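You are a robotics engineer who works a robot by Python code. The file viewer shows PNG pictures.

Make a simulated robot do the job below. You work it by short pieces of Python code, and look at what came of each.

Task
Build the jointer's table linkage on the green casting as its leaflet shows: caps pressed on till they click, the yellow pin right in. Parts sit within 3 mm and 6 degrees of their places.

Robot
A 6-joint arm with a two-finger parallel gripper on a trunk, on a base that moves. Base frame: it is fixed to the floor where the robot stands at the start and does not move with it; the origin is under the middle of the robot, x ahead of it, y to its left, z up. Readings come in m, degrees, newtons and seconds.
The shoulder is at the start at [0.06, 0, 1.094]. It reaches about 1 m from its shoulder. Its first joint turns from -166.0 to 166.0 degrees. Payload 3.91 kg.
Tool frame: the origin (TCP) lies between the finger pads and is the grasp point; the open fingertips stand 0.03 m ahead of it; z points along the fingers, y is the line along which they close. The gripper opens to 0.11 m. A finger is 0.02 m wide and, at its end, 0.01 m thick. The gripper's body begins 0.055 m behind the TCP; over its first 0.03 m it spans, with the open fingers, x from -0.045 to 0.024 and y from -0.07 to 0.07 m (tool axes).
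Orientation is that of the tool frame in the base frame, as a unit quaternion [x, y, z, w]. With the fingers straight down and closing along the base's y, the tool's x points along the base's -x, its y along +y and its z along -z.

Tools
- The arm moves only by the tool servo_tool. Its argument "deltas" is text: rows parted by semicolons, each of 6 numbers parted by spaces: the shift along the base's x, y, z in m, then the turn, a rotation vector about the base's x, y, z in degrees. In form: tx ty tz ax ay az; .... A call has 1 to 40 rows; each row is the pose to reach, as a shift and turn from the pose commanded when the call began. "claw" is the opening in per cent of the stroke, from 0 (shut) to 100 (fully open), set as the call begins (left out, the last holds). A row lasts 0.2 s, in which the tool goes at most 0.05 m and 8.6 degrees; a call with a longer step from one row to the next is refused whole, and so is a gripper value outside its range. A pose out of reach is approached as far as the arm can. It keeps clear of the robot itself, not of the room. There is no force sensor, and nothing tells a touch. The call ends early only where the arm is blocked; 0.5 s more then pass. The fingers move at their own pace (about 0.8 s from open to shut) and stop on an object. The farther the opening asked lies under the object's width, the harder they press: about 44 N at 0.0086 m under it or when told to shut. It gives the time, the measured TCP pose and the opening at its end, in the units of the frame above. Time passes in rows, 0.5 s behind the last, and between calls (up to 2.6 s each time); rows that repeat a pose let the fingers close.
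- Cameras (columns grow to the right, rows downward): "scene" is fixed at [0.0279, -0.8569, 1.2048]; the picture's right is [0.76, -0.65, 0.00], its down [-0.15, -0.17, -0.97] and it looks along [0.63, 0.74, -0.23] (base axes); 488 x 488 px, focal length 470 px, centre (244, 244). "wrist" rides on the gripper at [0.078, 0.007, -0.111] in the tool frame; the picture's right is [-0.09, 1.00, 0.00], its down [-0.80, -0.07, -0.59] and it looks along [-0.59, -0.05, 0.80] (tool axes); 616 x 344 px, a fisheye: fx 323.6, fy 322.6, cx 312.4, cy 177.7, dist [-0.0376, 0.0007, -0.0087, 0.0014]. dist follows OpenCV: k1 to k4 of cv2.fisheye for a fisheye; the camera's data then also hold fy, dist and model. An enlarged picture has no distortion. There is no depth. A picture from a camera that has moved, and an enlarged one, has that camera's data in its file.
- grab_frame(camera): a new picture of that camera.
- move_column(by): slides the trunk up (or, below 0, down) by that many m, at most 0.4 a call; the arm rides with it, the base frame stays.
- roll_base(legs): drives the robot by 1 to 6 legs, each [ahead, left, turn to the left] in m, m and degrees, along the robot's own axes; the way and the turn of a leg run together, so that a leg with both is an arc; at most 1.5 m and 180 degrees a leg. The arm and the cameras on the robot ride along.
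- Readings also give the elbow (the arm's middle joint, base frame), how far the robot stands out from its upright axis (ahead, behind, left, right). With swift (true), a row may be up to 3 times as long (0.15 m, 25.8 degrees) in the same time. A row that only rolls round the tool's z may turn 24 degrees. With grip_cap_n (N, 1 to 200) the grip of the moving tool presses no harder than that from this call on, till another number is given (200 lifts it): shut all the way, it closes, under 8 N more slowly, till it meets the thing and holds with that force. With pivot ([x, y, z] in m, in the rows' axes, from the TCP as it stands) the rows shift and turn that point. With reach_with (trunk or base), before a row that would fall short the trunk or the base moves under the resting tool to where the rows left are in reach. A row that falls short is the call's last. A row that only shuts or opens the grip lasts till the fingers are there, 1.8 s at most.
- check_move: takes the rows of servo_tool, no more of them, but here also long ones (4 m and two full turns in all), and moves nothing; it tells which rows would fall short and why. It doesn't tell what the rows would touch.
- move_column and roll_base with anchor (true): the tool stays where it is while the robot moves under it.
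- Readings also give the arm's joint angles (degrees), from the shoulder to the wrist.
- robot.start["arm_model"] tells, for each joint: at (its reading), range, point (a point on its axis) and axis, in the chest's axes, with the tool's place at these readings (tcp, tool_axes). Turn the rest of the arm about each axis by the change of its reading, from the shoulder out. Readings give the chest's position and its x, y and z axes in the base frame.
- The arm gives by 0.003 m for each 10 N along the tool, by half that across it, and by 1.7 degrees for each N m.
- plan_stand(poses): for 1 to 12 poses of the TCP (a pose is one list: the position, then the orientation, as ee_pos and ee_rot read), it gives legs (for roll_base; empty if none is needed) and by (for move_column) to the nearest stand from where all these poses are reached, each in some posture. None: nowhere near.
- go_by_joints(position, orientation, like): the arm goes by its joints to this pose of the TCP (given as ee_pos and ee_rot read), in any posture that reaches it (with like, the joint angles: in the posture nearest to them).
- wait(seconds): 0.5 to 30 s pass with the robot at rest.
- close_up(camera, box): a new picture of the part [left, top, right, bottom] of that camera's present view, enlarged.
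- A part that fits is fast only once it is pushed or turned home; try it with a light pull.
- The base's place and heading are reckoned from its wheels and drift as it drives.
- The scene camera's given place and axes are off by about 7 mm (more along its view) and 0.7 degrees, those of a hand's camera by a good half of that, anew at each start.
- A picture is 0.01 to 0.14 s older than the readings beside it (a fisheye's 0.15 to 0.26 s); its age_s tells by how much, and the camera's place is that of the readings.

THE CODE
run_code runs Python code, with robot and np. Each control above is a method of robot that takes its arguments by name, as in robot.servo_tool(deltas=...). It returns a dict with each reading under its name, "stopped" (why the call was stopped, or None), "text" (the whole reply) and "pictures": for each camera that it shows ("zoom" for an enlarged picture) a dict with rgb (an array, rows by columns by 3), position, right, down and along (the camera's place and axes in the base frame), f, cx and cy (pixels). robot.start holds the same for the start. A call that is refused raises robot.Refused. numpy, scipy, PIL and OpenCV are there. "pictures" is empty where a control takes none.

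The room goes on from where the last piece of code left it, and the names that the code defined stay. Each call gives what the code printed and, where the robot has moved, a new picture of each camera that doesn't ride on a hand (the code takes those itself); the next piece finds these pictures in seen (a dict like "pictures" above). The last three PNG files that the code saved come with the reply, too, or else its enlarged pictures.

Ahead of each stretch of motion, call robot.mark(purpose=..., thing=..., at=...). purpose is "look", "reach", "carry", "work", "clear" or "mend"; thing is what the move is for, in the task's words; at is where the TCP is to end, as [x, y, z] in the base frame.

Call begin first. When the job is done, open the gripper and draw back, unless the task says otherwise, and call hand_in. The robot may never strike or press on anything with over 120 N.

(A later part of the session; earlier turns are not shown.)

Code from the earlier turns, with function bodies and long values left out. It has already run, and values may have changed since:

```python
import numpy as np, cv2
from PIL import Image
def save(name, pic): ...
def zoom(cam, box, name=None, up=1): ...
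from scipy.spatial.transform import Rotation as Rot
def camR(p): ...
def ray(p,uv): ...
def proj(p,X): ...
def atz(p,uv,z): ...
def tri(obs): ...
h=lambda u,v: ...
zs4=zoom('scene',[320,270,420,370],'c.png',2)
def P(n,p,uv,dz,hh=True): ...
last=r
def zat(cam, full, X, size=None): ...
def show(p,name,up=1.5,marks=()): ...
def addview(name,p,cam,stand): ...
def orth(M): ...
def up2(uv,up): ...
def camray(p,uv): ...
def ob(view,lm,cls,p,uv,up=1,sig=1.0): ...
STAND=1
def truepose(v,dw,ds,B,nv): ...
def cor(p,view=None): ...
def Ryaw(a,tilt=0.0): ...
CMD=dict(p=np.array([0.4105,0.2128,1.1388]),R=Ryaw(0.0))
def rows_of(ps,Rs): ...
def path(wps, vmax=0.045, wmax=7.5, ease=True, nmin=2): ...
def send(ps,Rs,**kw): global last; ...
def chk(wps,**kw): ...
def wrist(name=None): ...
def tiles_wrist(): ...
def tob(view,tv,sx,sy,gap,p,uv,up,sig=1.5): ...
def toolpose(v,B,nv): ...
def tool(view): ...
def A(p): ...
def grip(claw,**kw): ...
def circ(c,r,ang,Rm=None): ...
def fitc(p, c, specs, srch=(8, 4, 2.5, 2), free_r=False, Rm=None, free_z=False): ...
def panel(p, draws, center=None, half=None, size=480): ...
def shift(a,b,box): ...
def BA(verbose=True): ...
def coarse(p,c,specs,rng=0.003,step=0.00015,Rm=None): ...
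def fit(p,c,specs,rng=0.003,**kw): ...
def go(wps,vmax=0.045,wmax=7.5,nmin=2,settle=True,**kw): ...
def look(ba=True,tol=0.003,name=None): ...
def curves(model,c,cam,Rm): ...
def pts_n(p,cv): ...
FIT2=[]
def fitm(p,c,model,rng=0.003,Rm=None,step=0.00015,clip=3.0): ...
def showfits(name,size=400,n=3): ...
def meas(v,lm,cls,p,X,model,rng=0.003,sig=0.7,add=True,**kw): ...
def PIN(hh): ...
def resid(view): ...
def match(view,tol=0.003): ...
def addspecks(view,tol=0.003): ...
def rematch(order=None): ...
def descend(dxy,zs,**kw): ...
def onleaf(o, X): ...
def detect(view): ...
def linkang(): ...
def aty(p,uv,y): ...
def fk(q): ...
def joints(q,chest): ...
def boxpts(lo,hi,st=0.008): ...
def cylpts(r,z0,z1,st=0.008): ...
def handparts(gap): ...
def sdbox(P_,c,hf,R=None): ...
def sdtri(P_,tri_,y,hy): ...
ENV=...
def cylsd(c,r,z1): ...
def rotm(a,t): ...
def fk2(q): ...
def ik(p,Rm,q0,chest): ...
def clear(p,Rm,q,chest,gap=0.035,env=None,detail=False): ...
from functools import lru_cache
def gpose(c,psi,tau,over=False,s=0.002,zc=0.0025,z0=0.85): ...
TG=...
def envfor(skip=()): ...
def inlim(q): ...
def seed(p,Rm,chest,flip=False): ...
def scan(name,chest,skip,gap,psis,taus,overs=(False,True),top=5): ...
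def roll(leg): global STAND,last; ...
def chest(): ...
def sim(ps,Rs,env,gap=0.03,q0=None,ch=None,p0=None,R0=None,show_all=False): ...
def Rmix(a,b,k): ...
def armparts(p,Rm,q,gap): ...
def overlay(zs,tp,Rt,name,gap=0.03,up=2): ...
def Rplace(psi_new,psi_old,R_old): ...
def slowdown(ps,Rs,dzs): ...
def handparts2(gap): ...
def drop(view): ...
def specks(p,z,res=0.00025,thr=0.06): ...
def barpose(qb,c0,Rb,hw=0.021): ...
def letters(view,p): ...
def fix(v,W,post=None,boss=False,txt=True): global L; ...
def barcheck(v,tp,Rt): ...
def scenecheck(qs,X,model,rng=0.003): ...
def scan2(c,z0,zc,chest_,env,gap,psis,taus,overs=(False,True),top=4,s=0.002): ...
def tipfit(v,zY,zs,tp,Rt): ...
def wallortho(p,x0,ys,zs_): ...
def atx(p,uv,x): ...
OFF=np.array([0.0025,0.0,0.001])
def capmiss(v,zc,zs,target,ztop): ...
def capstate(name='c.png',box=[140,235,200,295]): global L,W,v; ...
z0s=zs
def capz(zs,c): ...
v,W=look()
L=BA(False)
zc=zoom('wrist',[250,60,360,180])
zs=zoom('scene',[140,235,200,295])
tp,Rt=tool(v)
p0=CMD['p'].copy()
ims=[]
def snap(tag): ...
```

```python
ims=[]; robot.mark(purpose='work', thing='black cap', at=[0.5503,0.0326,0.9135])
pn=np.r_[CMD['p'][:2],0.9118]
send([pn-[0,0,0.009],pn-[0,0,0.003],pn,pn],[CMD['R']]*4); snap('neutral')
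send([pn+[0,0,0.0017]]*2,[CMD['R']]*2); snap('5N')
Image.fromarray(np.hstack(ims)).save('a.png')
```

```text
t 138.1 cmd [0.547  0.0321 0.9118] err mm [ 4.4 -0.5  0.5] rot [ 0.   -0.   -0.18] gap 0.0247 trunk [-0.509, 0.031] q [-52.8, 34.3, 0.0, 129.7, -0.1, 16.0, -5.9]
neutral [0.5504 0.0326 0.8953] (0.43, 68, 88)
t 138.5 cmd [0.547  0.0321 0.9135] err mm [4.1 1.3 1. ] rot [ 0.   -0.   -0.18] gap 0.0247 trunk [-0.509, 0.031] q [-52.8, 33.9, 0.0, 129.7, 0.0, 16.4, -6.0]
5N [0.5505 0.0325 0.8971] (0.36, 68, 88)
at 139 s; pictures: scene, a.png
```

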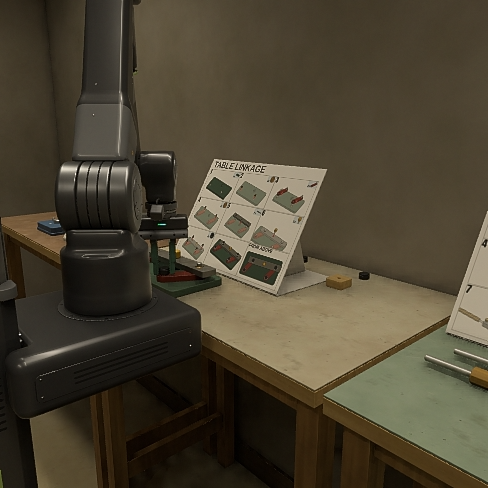

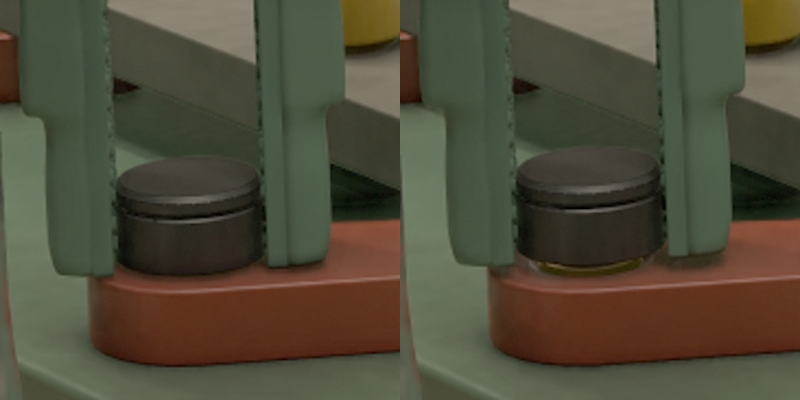

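```python
ims=[]; robot.mark(purpose='mend', thing='black cap', at=[0.5503,0.0326,0.9256])
pn=np.r_[CMD['p'][:2],0.9118]; R0=CMD['R']
def zrows(dzs,base=None,**kw): 
    b=pn if base is None else base
    return send([b+[0,0,z_] for z_ in dzs],[CMD['R']]*len(dzs),**kw)
zrows([0.007,0.013,0.015,0.013,0.008,0.003,-0.001,-0.002,-0.002]); snap('set')
grip(32)
zrows([0.008,0.016,0.018]); 
grip(0); snap('above')
robot.mark(purpose='work', thing='black cap', at=[0.5503,0.0326,0.9256])
pt=np.r_[CMD['p'][:2],0.8956+0.03-0.0012]
zrows([0.002,0,-0.004,-0.009,-0.014,-0.018,-0.018,-0.018],pt); snap('60N')
Image.fromarray(np.hstack(ims)).save('a.png')
```

```text
t 140.4 cmd [0.547  0.0321 0.9098] err mm [4.4 0.5 2.5] rot [-0.1  -0.06 -0.18] gap 0.0247 trunk [-0.509, 0.031] q [-53.0, 34.4, 0.0, 129.8, -0.3, 15.7, -5.5]
set [0.5501 0.0327 0.8952] (0.47, 70, 88)
t 141.2 cmd [0.547  0.0321 0.9098] err mm [4.3 0.1 2.5] rot [ 0.   -0.   -0.18] gap 0.0353 trunk [-0.509, 0.031] q [-52.9, 34.4, 0.0, 129.7, 0.0, 15.8, -5.9]
t 142.1 cmd [0.547  0.0321 0.9298] err mm [ 4.  -0.7  1.5] rot [-0.1  -0.06 -0.18] gap 0.0354 trunk [-0.509, 0.031] q [-53.0, 30.1, 0.0, 129.5, -0.3, 20.4, -5.6]
t 143.1 cmd [0.547  0.0321 0.9298] err mm [ 3.5 -0.7  1.2] rot [-0.26 -0.01 -0.18] gap 0.0 trunk [-0.509, 0.031] q [-53.1, 30.1, 0.0, 129.5, -0.3, 20.4, -5.4]
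above [0.5503 0.0326 0.8952] (0.46, 68, 88)
STOPPED stopped in row 7: the arm was blocked; the commanded pose is now the measured one time_s: 144.9
ee_pos: [0.5528, 0.0329, 0.9253]
ee_rot: [-0.491, 0.871, -0.002, 0.003]
finger_gap: 0.0135
joint angles: [-53.0, 31.0, 0.0, 129.6, -1.1, 19.2, -4.8]
elbow: [0.4522, 0.0116, 1.4857]
joints allow a turn about the tool's z of: [180.0, -170.0]
trunk travel left (down, up): [-0.51, 0.03]
robot x, y, heading: [0.2888, -0.1293, 0.2]
stands out: [0.326, 0.28, 0.28, 0.28]
chest position: [0.2861, -0.1294, 1.0938]
chest axes: [[1.0, 0.0, -0.0002], [0.0, 1.0, -0.0007], [0.0002, 0.0007, 1.0]]
stopped in row 7: the arm was blocked; the commanded pose is now the measured one
t 144.9 cmd [0.547  0.0321 0.9064] err mm [ 5.8  0.8 18.9] rot [-0.03 -0.41 -0.18] gap 0.0135 trunk [-0.51, 0.03] q [-53.0, 31.0, 0.0, 129.6, -1.1, 19.2, -4.8]
60N [0.5502 0.0327 0.8952] (0.94, 79, 88)
at 145 s; pictures: scene, a.png
```

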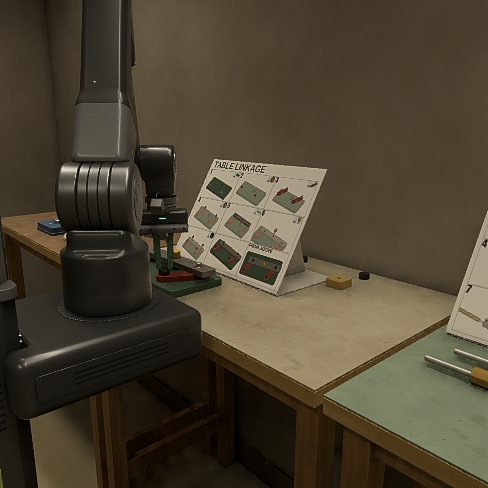

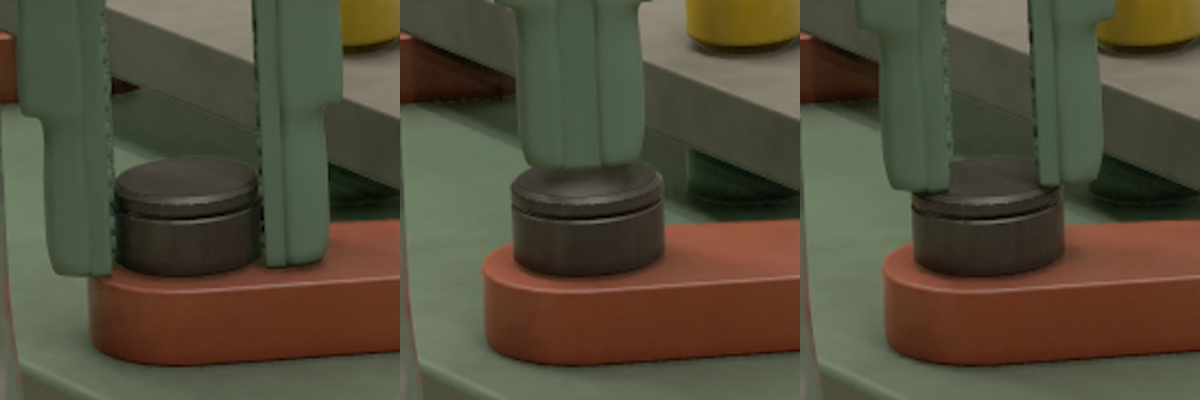

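```python
v,W=look(); L=BA(False); tp,Rt=tool(v); print(tp,np.degrees((Rt*R0.inv()).as_rotvec()))
CMD['p']=tp-[0.0033,0.0004,0.0]; CMD['R']=Rot.from_quat(last['ee_rot'])
pn=np.r_[L['postR'][:2]-[0.0033,0.0004],0.9151]; ims=[]
send([np.r_[pn[:2],CMD['p'][2]+0.003]]*4,[R0]*4,claw=32)
v,W=look(); L=BA(False); tp,Rt=tool(v); print(tp,tp-CMD['p'],np.degrees((Rt*R0.inv()).as_rotvec())); snap('open')
Image.fromarray(np.hstack(ims)).save('a.png')
```

```text
W54 specks (3, 3, array([1.5, 1.3]))
[0.5516 0.0332 0.9271] [ 0.0391 -0.5285 -0.2343]
t 145.9 cmd [0.547  0.0322 0.9301] err mm [ 3.6 -0.8 -1.9] rot [ 0.41 -0.03 -0.18] gap 0.035 trunk [-0.51, 0.03] q [-52.7, 30.7, 0.0, 129.4, 0.6, 19.6, -6.7]
W55 specks (3, 3, array([-0.6,  0.5]))
[0.5503 0.0321 0.9287] [ 0.0033 -0.0001 -0.0014] [ 0.2635 -0.0129 -0.3305]
open [0.5503 0.0326 0.8951] (0.67, 71, 88)
at 146 s; pictures: scene, a.png
```

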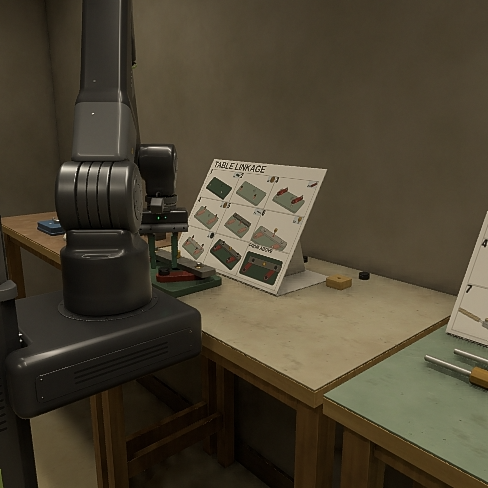

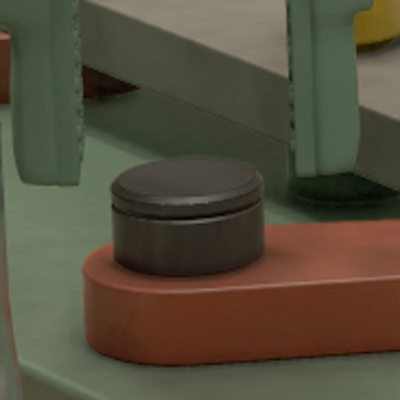

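```python
ims=[]; pn=np.r_[CMD['p'][:2]+[0,0.0003],0.9165]
zrows([0.008,0.002,0,0],pn)
grip(0,grip_cap_n=6); snap('grip')
zrows([0.001,0.0025,0.004,0.004],pn); snap('pull')
Image.fromarray(np.hstack(ims)).save('a.png')
```

```text
t 146.8 cmd [0.547  0.0325 0.9165] err mm [ 2.6 -0.6 -0.4] rot [ 0.41 -0.03 -0.18] gap 0.035 trunk [-0.51, 0.03] q [-52.9, 33.5, 0.0, 129.7, 0.7, 16.5, -6.6]
t 148.8 cmd [0.547  0.0325 0.9165] err mm [ 4.   1.4 -1. ] rot [ 0.   -0.   -0.08] gap 0.0253 trunk [-0.51, 0.03] q [-53.0, 33.7, 0.0, 129.7, 0.0, 16.4, -5.8]
grip [0.5504 0.0325 0.8951] (0.54, 73, 88)
t 149.7 cmd [0.547  0.0325 0.9205] err mm [ 3.2  0.7 -1.3] rot [ 0.16 -0.04 -0.33] gap 0.0254 trunk [-0.51, 0.03] q [-52.7, 32.9, 0.0, 129.4, 0.3, 17.6, -6.4]
pull [0.5506 0.0324 0.8984] (0.65, 70, 88)
at 150 s; pictures: scene, a.png
```

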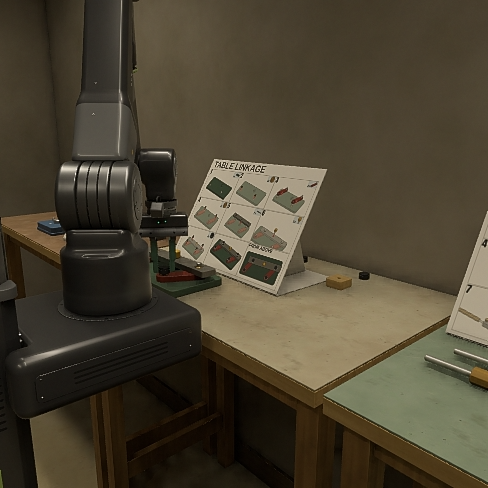

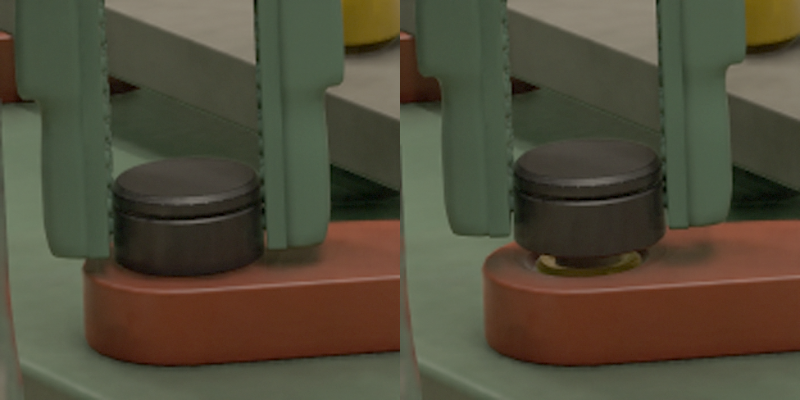

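```python
ims=[]; robot.mark(purpose='mend', thing='black cap', at=[0.5503,0.0326,0.94])
zrows([0.004,0.004,0.005,0.0065,0.007,0.007],pn,claw=0,grip_cap_n=1); snap('1N lift')
Image.fromarray(np.hstack(ims)).save('a.png')
```

```text
t 151.0 cmd [0.547  0.0325 0.9235] err mm [ 4.3  0.9 -2.4] rot [-0.21  0.14 -0.18] gap 0.0254 trunk [-0.51, 0.03] q [-52.9, 32.3, 0.0, 129.3, 0.2, 18.5, -6.1]
1N lift [0.5504 0.0326 0.9011] (0.56, 77, 88)
at 151 s; pictures: scene, a.png
```

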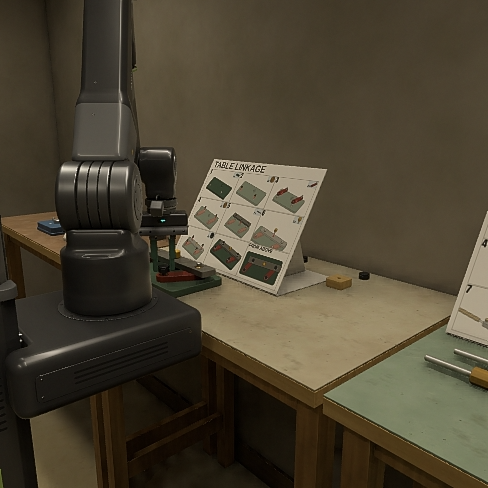

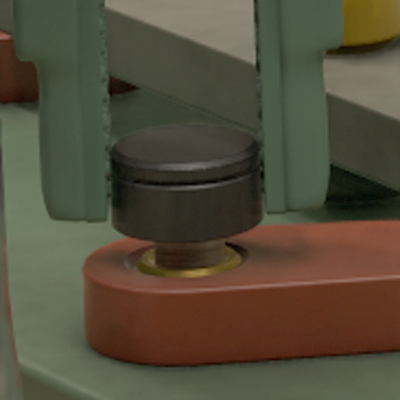

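```python
BOX=[125,225,205,305]
def gray(p): return np.log(p['rgb'].astype(np.float32).mean(2)+8)
def vshift(a,b,roi,init=0.0):
    l,t,r_,b_=roi; w=np.array([[1,0,l],[0,1,t+init]],np.float32)
    cc_,w=cv2.findTransformECC(gray(a)[t:b_,l:r_].copy(),gray(b),w,cv2.MOTION_TRANSLATION,(3,200,1e-7),None,3); return w[0,2]-l,w[1,2]-t,cc_
REF=zoom('scene',BOX); zr=CMD['p'][2]; show(REF,'c.png',2)
MMPX=np.dot(L['postR']-cor(REF)['position'],cor(REF)['along'])/REF['f']*1000/0.965; print(MMPX)
SER=[]
def rec(tag):
    SER.append((tag,CMD['p'][2],zoom('scene',BOX),last['ee_pos'][2]))
rec('free')
zrows([0.0074,0.0078,0.008,0.008,0.008],pn,claw=0,grip_cap_n=200); rec('free')
zrows([0.015,0.024,0.028,0.024,0.016,0.010,0.005,0.0,-0.005,-0.008,-0.009,-0.009,-0.009],pn); rec('press')
zrows([-0.006,-0.0035,-0.002,-0.0015,-0.0015],pn); rec('eased')
```

```text
0.3832935062198811
t 152.4 cmd [0.547  0.0325 0.9245] err mm [ 2.8  1.1 -2.2] rot [ 0.16 -0.04 -0.18] gap 0.0242 trunk [-0.51, 0.03] q [-52.9, 31.9, 0.0, 129.6, 0.0, 18.1, -6.0]
t 155.0 cmd [0.547  0.0325 0.9075] err mm [ 3.3 -0.3  8. ] rot [ 0.27 -0.24 -0.08] gap 0.0242 trunk [-0.51, 0.03] q [-53.0, 33.7, 0.0, 129.7, -0.3, 16.2, -5.6]
t 156.1 cmd [0.547  0.0325 0.915 ] err mm [ 3.4 -0.2  0.5] rot [ 0.27 -0.24 -0.18] gap 0.0242 trunk [-0.51, 0.03] q [-52.9, 33.5, 0.0, 129.7, 0.1, 16.4, -6.2]
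at 156 s; pictures: scene, c.png
```

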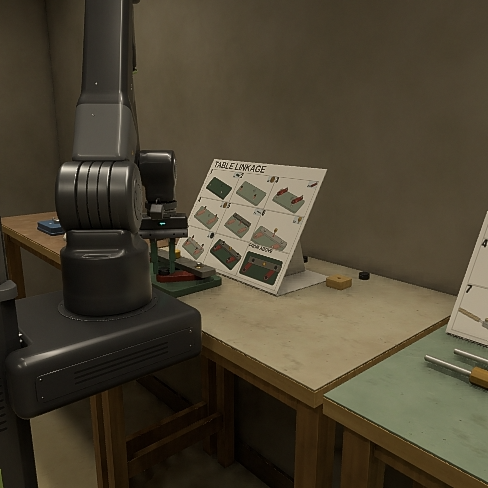

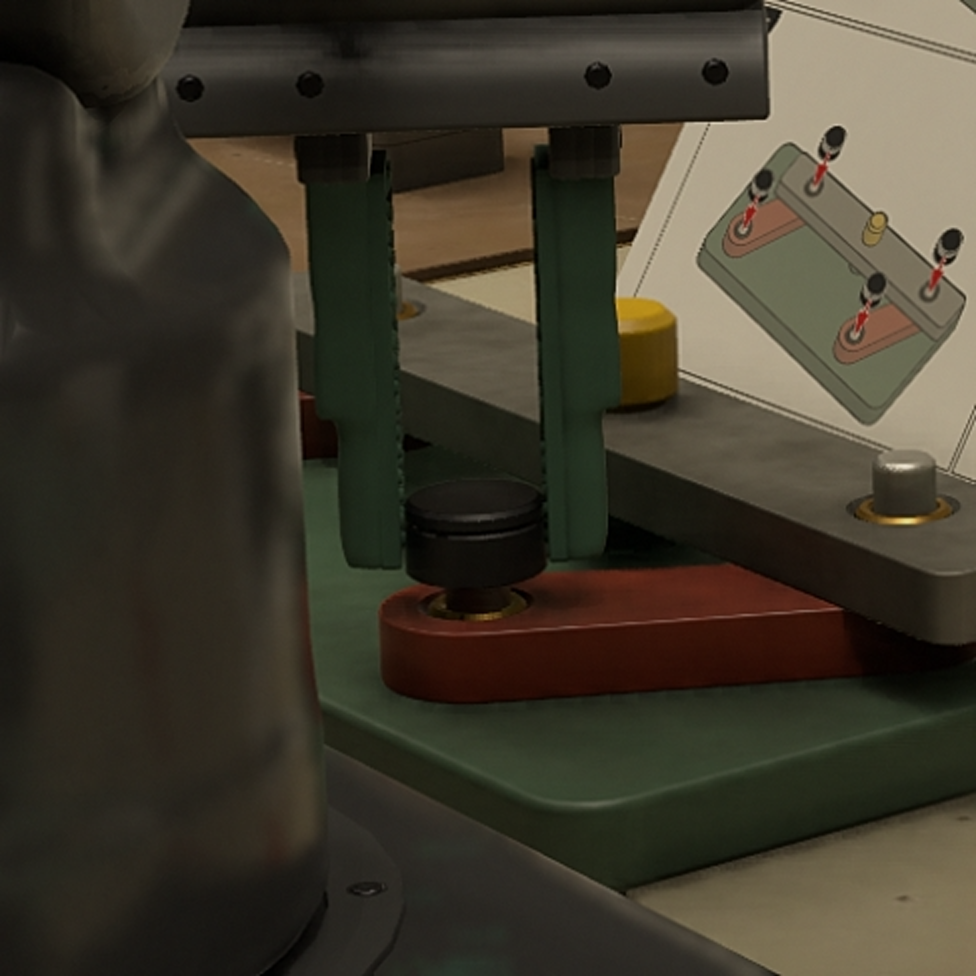

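```python
def track(z,zs):
    out=[]
    for roi in [(135,25,175,58),(280,20,320,55),(215,248,260,290)]:
        l,t,r_,b_=roi; T=gray(REF)[t:b_,l:r_]; G=gray(zs)[max(0,t-15):b_+35,l-6:r_+6]; m=cv2.matchTemplate(G,T,cv2.TM_CCOEFF_NORMED); j,i=np.unravel_index(m.argmax(),m.shape)
        out.append(-vshift(REF,zs,roi,init=j+max(0,t-15)-t)[1]*MMPX)
    hand=(out[0]+out[1])/2*0.965/0.975*0.99
    return hand,out[2],hand-(z-zr)*1000
def report(s): 
    hand,cap,dev=track(s[1],s[2]); print('%-6s cmd %.2f hand %.2f cap %.2f hand-free %.2f'%(s[0],(s[1]-zr)*1000,hand,cap,dev)); return hand,cap,dev
for s in SER: r_=report(s)
cap0=r_[1]
for k in range(9):
    send([CMD['p']+[0,0,0.0005]],[CMD['R']]); rec('up'); hand,cap,dev=report(SER[-1])
    if cap>cap0+0.9 or dev<-1.0: break
```

```text
free   cmd 0.00 hand 0.00 cap 0.00 hand-free 0.00
free   cmd 1.00 hand 1.14 cap 1.38 hand-free 0.14
press  cmd -16.00 hand -6.62 cap -6.09 hand-free 9.38
eased  cmd -8.50 hand -6.63 cap -6.06 hand-free 1.87
t 156.4 cmd [0.547  0.0325 0.9155] err mm [ 3.4 -0.2  0. ] rot [ 0.17 -0.3  -0.18] gap 0.0242 trunk [-0.51, 0.03] q [-52.9, 33.6, 0.0, 129.7, -0.1, 16.4, -5.9]
up     cmd -8.00 hand -6.58 cap -6.04 hand-free 1.42
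t 156.7 cmd [0.547  0.0325 0.916 ] err mm [ 3.4 -0.2 -0.5] rot [ 0.11 -0.2  -0.18] gap 0.0242 trunk [-0.51, 0.03] q [-53.0, 33.6, 0.0, 129.7, -0.1, 16.4, -5.8]
up     cmd -7.50 hand -6.56 cap -6.04 hand-free 0.94
t 157.1 cmd [0.547  0.0325 0.9165] err mm [ 3.4 -0.2 -1. ] rot [ 0.11 -0.2  -0.18] gap 0.0242 trunk [-0.51, 0.03] q [-53.0, 33.6, 0.0, 129.7, -0.1, 16.4, -5.8]
up     cmd -7.00 hand -6.56 cap -6.05 hand-free 0.44
t 157.4 cmd [0.547  0.0325 0.917 ] err mm [ 3.4 -0.2 -1.5] rot [ 0.11 -0.2  -0.18] gap 0.0242 trunk [-0.51, 0.03] q [-53.0, 33.6, 0.0, 129.8, -0.1, 16.4, -5.8]
up     cmd -6.50 hand -6.54 cap -6.03 hand-free -0.04
t 157.7 cmd [0.547  0.0325 0.9175] err mm [ 3.4 -0.2 -2. ] rot [ 0.11 -0.2  -0.18] gap 0.0242 trunk [-0.51, 0.03] q [-53.0, 33.5, 0.0, 129.8, -0.1, 16.4, -5.8]
up     cmd -6.00 hand -6.55 cap -6.04 hand-free -0.55
t 158.0 cmd [0.547  0.0325 0.918 ] err mm [ 3.4 -0.2 -2.5] rot [ 0.11 -0.2  -0.18] gap 0.0242 trunk [-0.51, 0.03] q [-53.0, 33.5, 0.0, 129.8, -0.1, 16.4, -5.8]
up     cmd -5.50 hand -6.54 cap -6.04 hand-free -1.04
at 158 s; pictures: scene, 953_zoom.png, 955_zoom.png, 957_zoom.png
```

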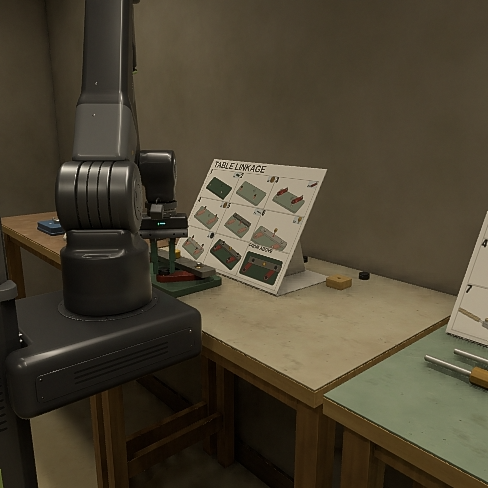

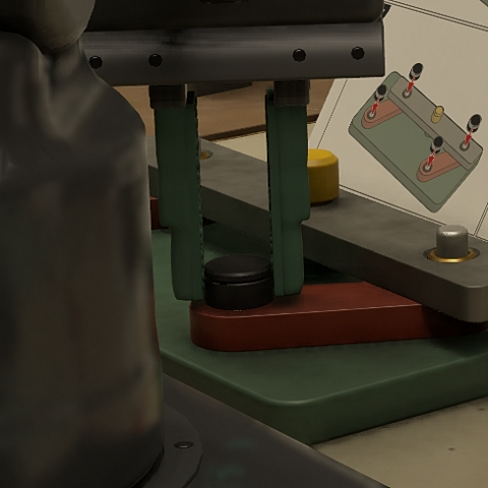

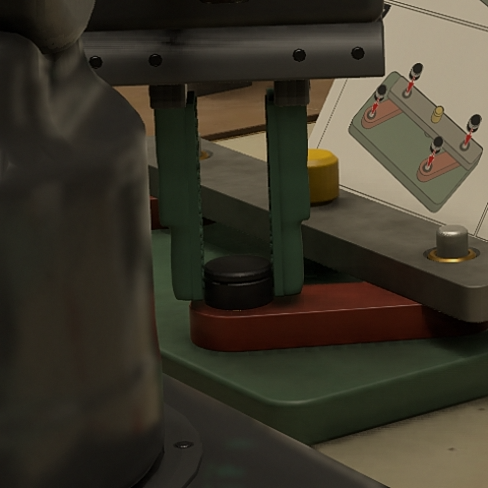

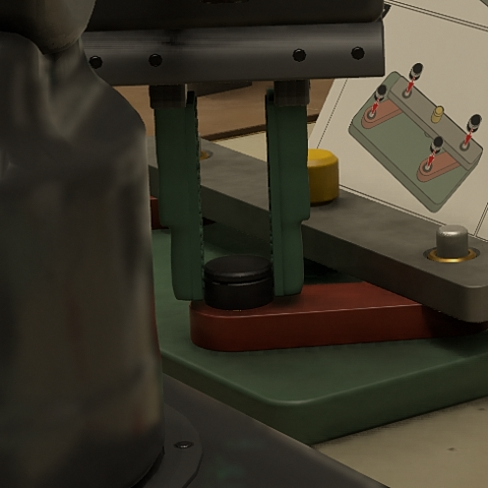

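```python
robot.mark(purpose='work', thing='black cap', at=[0.5503,0.0326,0.9156])
for k in range(2):
    send([CMD['p']+[0,0,0.0005]]*2,[CMD['R']]*2); rec('up'); hand,cap,dev=report(SER[-1])
    if cap>cap0+0.5: break
show(SER[-1][2],'a.png',1.5)
```

```text
t 158.5 cmd [0.547  0.0325 0.9185] err mm [ 3.4 -0.2 -3. ] rot [ 0.11 -0.2  -0.18] gap 0.0242 trunk [-0.51, 0.03] q [-53.0, 33.5, 0.0, 129.8, -0.1, 16.4, -5.8]
up     cmd -5.00 hand -6.53 cap -6.03 hand-free -1.53
t 159.0 cmd [0.547  0.0325 0.919 ] err mm [ 3.4 -0.2 -3.5] rot [ 0.11 -0.2  -0.18] gap 0.0242 trunk [-0.51, 0.03] q [-53.0, 33.5, 0.0, 129.8, -0.1, 16.4, -5.8]
up     cmd -4.50 hand -6.51 cap -6.03 hand-free -2.01
at 159 s; pictures: scene, a.png
```

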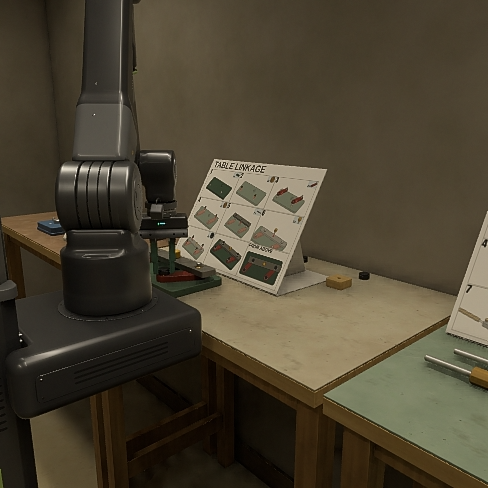

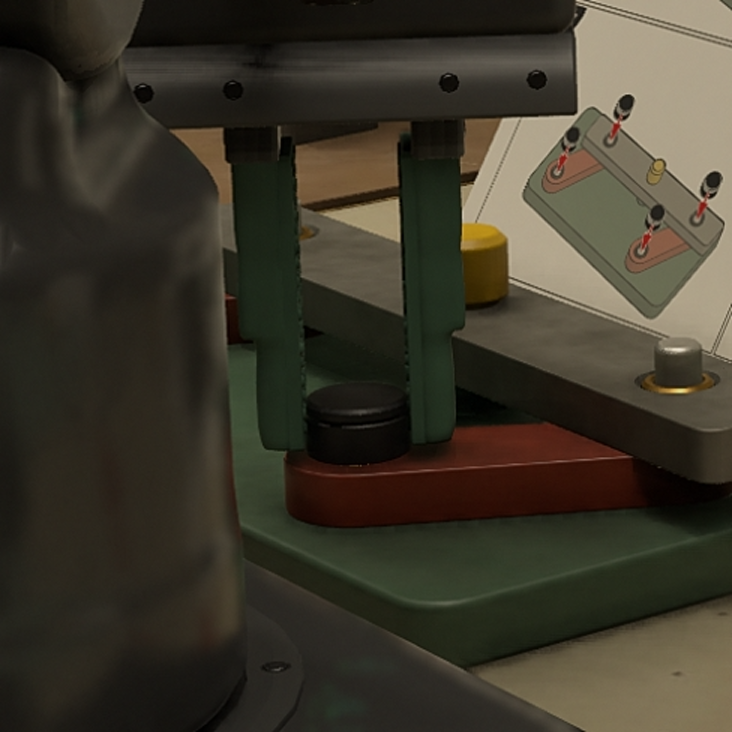

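```python
_h=cylpts(0.037,-0.036,0.036); HOUS=np.c_[_h[:,0],_h[:,2],_h[:,1]]
_f=cylpts(0.031,0.036,0.094); FORE=np.concatenate([np.c_[_f[:,0],_f[:,2],_f[:,1]],boxpts([-0.031,0.036,-0.25],[0.031,0.094,0.0],0.006)])
def handparts3(gap):
    d=handparts2(gap); d['neck']=cylpts(0.035,-0.2,-0.105); return d
HP=lru_cache(None)(handparts3)
TG.update(capF=L['capF'][:2],capH=L['capH'][:2],capI=L['capI'][:2]); print(TG)
def envnow(skip=()):
    e=envfor(('D','C')+tuple(skip)); e.pop('ypin'); c_=chest(); e['shelf']=lambda P_: sdbox(P_,c_+[0.03,0,-0.225],np.array([0.14,0.115,0.045])); e['armbase']=cylsd(c_+[0.06,0,0],0.085,1.17); return e
scan2(TG['capF'],0.85,0.003,chest(),envnow(('capF',)),0.038,range(0,91,10),(10,15,20,25,30),overs=(False,),top=2)
```

```text
{'D': array([ 0.959 , -0.1491]), 'C': array([ 0.9452, -0.1021]), 'capF': array([ 0.9548, -0.2179]), 'capH': array([ 0.9491, -0.0223]), 'capI': array([0.9511, 0.0481])}
(False, 40, 10) [  5.  59.   0.  69.  10.  45. -51.] [('fore/board', 6), ('body/wall', 6), ('box/wall', 14)]
(False, 30, 10) [  4.  59.   0.  70.   8.  43. -40.] [('fore/board', 1), ('body/wall', 13), ('box/wall', 13)]
(False, 40, 15) [  6.  58.   0.  71.  16.  42. -58.] [('fore/board', 6), ('body/wall', 11), ('box/wall', 20)]
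(False, 50, 15) [  7.  59.   0.  69.  18.  45. -69.] [('body/wall', 4), ('fore/board', 13), ('fing/wall', 18)]
(False, 40, 20) [  8.  58.   0.  72.  24.  39. -65.] [('fore/board', 10), ('body/wall', 16), ('fing/wall', 21)]
(False, 50, 20) [  9.  59.   0.  69.  25.  44. -75.] [('body/wall', 9), ('fing/wall', 19), ('fore/board', 19)]
(False, 40, 25) [ 10.  58.   0.  73.  32.  37. -73.] [('fore/board', 18), ('fing/wall', 20), ('body/wall', 21)]
(False, 50, 25) [ 11.  59.   0.  70.  32.  43. -83.] [('body/wall', 13), ('fing/wall', 18), ('fore/board', 29)]
(False, 40, 30) [ 12.  57.   0.  74.  41.  37. -83.] [('fing/wall', 21), ('body/wall', 27), ('fore/board', 31)]
(False, 50, 30) [ 13.  59.   0.  70.  40.  44. -91.] [('body/wall', 18), ('fing/wall', 19), ('fing/block', 32)]
at 159 s; pictures: none, as the robot has not moved
```

```python
import inspect
print(CMD, OFF, STAND, chest())
print({k:(v if not isinstance(v,dict) else '...') for k,v in last.items() if k not in('text','pictures')})
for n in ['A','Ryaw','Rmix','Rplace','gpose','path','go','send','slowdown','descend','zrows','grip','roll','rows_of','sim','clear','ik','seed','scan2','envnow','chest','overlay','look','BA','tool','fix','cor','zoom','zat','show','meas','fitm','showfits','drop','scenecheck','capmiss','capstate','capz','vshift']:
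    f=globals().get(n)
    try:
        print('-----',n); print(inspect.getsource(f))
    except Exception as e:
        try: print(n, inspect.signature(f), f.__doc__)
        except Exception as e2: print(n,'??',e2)
```

```text
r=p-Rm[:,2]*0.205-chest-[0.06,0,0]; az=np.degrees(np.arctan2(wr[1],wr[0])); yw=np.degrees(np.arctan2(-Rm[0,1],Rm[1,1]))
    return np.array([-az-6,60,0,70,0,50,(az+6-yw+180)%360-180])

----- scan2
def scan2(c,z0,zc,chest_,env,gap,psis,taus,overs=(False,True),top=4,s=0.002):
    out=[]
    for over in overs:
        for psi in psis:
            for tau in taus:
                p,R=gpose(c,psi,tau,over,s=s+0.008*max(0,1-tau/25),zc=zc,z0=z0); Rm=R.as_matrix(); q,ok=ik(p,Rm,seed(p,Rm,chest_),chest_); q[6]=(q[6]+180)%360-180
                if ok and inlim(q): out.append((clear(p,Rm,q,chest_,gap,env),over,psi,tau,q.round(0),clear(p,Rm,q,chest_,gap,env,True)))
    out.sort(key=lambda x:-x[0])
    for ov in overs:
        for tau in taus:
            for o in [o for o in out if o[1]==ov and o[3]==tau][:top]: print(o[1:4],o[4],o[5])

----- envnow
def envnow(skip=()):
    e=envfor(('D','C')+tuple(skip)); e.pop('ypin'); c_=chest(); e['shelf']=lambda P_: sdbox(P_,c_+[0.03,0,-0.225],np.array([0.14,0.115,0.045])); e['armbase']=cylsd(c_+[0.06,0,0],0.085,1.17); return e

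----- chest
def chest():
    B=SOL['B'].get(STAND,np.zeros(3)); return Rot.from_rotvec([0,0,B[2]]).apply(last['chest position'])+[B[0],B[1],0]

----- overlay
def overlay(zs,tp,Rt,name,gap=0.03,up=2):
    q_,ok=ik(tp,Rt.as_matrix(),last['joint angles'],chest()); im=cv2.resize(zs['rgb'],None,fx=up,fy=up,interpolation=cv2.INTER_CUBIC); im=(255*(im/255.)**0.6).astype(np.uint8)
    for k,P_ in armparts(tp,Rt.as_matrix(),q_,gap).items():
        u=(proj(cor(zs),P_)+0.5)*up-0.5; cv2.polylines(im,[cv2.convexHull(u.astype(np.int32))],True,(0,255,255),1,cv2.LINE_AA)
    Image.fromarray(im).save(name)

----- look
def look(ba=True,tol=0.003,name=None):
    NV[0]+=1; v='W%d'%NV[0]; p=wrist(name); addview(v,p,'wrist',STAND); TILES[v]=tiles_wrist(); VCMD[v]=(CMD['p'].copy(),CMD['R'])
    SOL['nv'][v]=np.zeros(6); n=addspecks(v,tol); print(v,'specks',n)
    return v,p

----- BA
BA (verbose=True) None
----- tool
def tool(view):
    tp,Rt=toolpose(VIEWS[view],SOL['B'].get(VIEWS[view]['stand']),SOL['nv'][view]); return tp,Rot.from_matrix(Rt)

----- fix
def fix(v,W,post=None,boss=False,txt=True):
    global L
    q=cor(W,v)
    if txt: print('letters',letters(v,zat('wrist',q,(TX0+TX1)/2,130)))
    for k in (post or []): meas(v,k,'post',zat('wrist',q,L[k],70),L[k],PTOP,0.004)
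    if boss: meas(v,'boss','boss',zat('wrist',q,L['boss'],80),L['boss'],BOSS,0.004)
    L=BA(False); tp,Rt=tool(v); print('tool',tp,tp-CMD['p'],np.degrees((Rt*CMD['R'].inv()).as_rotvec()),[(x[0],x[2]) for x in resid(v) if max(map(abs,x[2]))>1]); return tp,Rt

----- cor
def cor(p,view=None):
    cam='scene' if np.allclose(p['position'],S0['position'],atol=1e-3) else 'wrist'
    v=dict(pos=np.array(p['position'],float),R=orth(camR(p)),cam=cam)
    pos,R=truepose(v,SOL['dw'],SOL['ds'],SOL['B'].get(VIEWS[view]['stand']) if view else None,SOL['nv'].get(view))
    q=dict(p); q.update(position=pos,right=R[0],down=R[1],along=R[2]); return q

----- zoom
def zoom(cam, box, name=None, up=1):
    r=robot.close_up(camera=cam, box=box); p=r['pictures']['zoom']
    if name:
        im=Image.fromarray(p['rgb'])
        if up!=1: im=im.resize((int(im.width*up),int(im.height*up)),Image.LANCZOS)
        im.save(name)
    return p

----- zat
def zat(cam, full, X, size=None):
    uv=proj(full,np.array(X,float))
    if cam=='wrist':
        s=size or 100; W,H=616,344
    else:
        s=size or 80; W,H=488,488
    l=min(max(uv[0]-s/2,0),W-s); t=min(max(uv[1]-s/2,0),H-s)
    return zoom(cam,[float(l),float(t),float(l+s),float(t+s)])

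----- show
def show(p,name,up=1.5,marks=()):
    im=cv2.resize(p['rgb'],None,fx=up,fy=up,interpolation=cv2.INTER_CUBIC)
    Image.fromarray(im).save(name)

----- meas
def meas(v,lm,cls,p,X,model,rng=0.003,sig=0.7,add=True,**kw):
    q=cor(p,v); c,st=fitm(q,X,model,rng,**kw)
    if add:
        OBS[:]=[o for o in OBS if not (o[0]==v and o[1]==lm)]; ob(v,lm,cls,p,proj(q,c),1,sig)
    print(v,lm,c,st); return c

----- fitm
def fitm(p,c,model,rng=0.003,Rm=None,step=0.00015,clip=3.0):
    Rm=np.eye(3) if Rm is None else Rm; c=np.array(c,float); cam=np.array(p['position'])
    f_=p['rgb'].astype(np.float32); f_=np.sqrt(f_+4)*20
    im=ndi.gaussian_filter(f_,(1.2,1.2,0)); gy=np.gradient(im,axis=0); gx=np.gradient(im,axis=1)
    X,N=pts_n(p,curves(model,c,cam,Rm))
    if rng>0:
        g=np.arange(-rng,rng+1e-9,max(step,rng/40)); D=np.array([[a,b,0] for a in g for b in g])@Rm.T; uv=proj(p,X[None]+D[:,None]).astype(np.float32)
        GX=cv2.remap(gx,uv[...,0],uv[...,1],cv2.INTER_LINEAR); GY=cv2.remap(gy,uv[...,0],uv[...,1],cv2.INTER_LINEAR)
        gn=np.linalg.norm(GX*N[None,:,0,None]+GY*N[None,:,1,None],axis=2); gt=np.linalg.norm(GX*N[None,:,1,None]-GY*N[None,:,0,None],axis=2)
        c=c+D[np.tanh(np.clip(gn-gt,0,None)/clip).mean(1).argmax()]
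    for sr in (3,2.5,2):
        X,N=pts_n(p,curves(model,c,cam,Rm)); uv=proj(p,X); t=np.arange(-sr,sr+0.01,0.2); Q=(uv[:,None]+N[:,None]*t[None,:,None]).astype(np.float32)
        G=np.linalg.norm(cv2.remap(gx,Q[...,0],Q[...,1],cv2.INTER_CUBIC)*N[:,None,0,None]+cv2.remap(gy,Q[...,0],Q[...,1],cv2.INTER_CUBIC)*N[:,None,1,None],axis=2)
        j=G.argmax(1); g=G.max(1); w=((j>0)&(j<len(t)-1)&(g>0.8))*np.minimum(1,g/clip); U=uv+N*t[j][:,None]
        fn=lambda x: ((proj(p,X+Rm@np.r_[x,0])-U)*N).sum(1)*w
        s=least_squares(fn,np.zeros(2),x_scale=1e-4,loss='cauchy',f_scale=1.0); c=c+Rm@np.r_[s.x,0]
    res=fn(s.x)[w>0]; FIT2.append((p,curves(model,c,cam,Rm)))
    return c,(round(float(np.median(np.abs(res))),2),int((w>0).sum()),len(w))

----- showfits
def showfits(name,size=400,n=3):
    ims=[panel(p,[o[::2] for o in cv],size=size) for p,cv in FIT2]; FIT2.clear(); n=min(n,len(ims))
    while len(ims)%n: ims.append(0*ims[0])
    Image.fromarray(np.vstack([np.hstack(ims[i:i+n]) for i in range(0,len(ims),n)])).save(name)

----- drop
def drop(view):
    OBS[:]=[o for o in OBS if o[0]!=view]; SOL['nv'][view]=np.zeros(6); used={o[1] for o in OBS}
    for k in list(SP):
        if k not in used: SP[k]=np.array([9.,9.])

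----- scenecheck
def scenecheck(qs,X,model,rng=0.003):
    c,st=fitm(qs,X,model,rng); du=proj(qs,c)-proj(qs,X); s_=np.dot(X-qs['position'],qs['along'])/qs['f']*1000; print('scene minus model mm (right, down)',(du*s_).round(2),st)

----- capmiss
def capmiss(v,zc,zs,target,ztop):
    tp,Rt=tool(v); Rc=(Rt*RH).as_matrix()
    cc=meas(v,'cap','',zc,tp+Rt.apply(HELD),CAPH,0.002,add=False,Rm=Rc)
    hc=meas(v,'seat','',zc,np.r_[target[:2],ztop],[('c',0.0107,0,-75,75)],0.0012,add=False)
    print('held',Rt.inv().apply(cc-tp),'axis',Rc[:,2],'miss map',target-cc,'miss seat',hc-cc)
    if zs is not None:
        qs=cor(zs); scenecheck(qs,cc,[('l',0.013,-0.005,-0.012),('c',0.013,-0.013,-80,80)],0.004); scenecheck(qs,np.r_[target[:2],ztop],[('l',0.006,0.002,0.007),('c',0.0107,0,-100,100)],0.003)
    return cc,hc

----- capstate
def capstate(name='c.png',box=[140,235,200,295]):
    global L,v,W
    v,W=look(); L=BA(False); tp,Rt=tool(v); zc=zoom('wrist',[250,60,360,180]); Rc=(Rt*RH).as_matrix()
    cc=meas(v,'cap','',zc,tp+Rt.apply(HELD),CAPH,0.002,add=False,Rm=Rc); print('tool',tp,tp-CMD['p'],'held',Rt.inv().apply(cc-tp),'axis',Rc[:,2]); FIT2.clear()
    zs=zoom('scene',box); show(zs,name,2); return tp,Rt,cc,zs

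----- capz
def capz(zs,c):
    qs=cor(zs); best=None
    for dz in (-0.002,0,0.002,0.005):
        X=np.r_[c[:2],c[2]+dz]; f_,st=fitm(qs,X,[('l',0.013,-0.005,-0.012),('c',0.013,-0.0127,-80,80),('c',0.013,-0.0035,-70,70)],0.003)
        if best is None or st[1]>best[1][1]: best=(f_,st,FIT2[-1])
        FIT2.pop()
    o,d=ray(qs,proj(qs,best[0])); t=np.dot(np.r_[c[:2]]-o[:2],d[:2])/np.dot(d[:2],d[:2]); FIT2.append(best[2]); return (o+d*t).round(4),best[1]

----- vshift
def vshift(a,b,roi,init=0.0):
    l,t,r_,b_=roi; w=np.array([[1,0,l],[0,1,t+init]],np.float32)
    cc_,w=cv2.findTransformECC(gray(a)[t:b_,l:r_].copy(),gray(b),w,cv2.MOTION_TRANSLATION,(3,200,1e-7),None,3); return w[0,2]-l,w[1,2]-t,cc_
at 159 s; pictures: none, as the robot has not moved
```

```python
print(CMD, OFF, STAND, chest())
print({k:(v if not isinstance(v,dict) else '...') for k,v in last.items() if k not in('text','pictures')})
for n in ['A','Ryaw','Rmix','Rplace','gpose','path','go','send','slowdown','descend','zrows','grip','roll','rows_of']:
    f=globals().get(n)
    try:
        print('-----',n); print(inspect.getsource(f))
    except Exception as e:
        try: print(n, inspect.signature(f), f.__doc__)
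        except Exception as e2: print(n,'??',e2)
```

```text
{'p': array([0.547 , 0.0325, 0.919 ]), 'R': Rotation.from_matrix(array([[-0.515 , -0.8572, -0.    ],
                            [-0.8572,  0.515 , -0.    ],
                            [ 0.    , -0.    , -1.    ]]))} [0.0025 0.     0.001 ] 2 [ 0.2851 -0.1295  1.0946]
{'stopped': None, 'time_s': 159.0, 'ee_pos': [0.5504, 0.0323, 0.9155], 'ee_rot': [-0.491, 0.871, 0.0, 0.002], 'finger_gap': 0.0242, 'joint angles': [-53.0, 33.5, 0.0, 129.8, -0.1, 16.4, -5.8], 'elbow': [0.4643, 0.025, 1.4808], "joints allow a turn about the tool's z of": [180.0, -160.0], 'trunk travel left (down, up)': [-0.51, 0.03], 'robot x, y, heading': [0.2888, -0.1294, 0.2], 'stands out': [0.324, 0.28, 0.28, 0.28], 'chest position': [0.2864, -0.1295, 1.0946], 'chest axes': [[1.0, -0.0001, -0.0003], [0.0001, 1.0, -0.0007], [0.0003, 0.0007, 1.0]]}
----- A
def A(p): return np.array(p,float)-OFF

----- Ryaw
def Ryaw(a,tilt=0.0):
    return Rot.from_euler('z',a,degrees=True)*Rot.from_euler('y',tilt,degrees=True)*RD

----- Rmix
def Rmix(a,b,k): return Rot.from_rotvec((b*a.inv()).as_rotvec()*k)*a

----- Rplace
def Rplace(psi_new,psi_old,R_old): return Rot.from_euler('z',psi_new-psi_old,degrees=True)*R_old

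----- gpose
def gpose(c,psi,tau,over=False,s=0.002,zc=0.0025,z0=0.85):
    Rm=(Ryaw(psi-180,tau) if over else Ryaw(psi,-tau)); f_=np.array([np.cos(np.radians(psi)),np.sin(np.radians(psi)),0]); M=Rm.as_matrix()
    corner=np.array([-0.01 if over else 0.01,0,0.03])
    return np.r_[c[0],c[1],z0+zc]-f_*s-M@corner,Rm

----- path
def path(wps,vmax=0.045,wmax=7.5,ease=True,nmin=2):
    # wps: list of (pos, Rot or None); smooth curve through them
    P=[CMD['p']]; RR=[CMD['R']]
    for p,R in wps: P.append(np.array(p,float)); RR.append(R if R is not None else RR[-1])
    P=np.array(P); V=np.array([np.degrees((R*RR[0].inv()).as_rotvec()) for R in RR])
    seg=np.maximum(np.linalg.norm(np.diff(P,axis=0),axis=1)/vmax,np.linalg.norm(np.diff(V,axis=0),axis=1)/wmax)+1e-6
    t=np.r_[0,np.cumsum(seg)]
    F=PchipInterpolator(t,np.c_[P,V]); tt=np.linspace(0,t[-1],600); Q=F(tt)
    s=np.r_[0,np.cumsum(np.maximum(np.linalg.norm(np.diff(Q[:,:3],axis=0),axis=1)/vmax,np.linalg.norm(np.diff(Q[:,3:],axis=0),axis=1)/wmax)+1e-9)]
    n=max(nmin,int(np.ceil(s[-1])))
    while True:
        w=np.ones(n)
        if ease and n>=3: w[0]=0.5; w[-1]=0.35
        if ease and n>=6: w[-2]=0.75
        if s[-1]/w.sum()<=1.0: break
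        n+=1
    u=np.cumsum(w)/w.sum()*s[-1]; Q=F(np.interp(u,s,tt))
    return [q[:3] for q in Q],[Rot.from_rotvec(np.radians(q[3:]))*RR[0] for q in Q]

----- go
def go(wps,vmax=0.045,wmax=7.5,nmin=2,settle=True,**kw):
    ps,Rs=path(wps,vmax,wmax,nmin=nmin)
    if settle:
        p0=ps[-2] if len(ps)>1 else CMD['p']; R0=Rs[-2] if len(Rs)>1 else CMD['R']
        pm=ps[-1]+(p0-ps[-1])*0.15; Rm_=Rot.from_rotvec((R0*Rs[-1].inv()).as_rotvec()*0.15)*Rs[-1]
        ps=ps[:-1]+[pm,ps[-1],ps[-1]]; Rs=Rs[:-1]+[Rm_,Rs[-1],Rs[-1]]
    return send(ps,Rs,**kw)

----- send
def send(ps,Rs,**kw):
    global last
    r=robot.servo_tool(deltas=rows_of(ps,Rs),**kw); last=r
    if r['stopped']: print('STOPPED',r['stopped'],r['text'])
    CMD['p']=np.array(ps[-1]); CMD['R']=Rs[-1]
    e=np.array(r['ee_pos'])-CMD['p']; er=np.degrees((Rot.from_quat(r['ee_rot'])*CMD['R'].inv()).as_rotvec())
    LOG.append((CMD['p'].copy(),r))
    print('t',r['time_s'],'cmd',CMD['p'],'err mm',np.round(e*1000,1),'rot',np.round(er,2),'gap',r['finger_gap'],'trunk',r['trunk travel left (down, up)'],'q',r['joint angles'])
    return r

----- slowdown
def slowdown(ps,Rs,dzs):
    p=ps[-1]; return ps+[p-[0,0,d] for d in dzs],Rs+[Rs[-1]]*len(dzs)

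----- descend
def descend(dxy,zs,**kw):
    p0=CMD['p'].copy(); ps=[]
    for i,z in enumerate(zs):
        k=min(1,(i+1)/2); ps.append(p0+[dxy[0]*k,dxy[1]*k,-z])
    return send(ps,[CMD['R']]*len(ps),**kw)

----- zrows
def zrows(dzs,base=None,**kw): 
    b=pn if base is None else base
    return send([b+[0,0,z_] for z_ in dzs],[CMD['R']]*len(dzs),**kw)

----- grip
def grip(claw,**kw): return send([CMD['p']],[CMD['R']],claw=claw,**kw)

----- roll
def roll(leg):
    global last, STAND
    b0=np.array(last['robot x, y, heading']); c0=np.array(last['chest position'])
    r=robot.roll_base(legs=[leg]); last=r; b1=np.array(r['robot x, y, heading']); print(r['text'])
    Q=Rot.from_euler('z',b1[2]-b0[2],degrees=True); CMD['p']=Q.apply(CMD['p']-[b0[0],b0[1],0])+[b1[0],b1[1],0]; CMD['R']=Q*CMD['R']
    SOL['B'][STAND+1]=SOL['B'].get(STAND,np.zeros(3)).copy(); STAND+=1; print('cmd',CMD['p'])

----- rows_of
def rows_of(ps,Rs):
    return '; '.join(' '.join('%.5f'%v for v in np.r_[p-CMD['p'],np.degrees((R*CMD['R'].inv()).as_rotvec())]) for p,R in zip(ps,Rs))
at 159 s; pictures: none, as the robot has not moved
```

```python
print(list(ENV.keys()))
s=robot.grab_frame(camera='scene')['pictures']['scene']; show(s,'s.png',2)
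pg,Rg=gpose(TG['capF'],40,30,False); print(pg,Rg.as_matrix())
env=envnow(('capF',))
ax=Rg.as_matrix()[:,2]
pre=pg-ax*0.02+[0,0,0.025]
p0=CMD['p'].copy()
wps=[(p0+[0,0,0.05],None),((0.65,-0.12,0.99),Rmix(CMD['R'],Rg,0.5)),((0.75,-0.26,0.98),Rg),((0.865,-0.26,0.955),Rg),(pre,Rg)]
ps,Rs=path(wps); sim(ps,Rs,env,0.04,show_all=True)
```

```text
['wall', 'board', 'gus', 'plate']
[ 0.9485 -0.2233  0.8835] [[-0.6634 -0.6428  0.383 ]
 [-0.5567  0.766   0.3214]
 [-0.5    -0.     -0.866 ]]
0 [0.547 0.033 0.94 ] True True [-53.  28.   0. 129.  -0.  22.  -5.] [('cam/armbase', 67), ('fing/shelf', 79), ('body/shelf', 95)]
1 [0.553 0.023 0.976] True True [-51.  20.   0. 128.  -0.  30.  -7.] [('cam/armbase', 66), ('fing/shelf', 82), ('fore/armbase', 112)]
2 [ 0.576 -0.011  0.983] True True [-41.  18.   0. 129.   1.  28. -16.] [('cam/armbase', 64), ('fing/shelf', 92), ('fore/armbase', 109)]
3 [ 0.6   -0.047  0.987] True True [-30.  17.   0. 129.   5.  27. -28.] [('cam/armbase', 71), ('fore/armbase', 108), ('fing/shelf', 112)]
4 [ 0.624 -0.082  0.989] True True [-19.  18.   0. 126.  11.  26. -43.] [('cam/armbase', 87), ('fing/board', 105), ('fing/gus', 108)]
5 [ 0.648 -0.117  0.99 ] True True [ -8.  19.   0. 123.  19.  27. -58.] [('fing/board', 75), ('fing/gus', 83), ('body/board', 105)]
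6 [ 0.669 -0.154  0.989] True True [  2.  22.   0. 119.  28.  29. -73.] [('fing/board', 55), ('fing/gus', 89), ('body/board', 90)]
7 [ 0.688 -0.192  0.988] True True [ 12.  24.   0. 115.  36.  32. -86.] [('fing/board', 46), ('body/board', 95), ('fing/gus', 100)]
8 [ 0.709 -0.229  0.985] True True [ 20.  28.   0. 110.  42.  36. -95.] [('fing/board', 50), ('box/board', 99), ('body/board', 103)]
9 [ 0.739 -0.258  0.981] True True [ 24.  32.   0. 104.  45.  39. -99.] [('fing/board', 51), ('box/board', 103), ('body/board', 108)]
10 [ 0.781 -0.26   0.975] True True [ 22.  36.   0.  98.  44.  39. -95.] [('fing/board', 47), ('box/board', 89), ('body/board', 91)]
11 [ 0.822 -0.26   0.966] True True [ 20.  40.   0.  92.  43.  40. -92.] [('body/board', 51), ('fing/board', 59), ('box/board', 67)]
12 [ 0.863 -0.26   0.955] True True [ 18.  44.   0.  86.  41.  40. -88.] [('body/board', 47), ('fing/block', 60), ('fing/board', 67)]
13 [ 0.902 -0.251  0.942] True True [ 16.  48.   0.  80.  40.  40. -84.] [('fing/block', 41), ('body/board', 58), ('fing/wall', 67)]
14 [ 0.929 -0.237  0.931] True True [ 13.  51.   0.  77.  39.  40. -81.] [('fing/block', 39), ('fing/wall', 53), ('body/board', 58)]
15 [ 0.941 -0.23   0.926] True True [ 12.  53.   0.  75.  38.  39. -80.] [('fing/wall', 28), ('body/wall', 35), ('fing/block', 47)]
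rows 16 max joint step 15.4 worst (28, 15, [('fing/wall', 28), ('body/wall', 35), ('fing/block', 47)]) end [('fing/wall', 28), ('body/wall', 35), ('fing/block', 47)] [ 12.  53.   0.  75.  38.  39. -80.]
at 159 s; pictures: s.png
```

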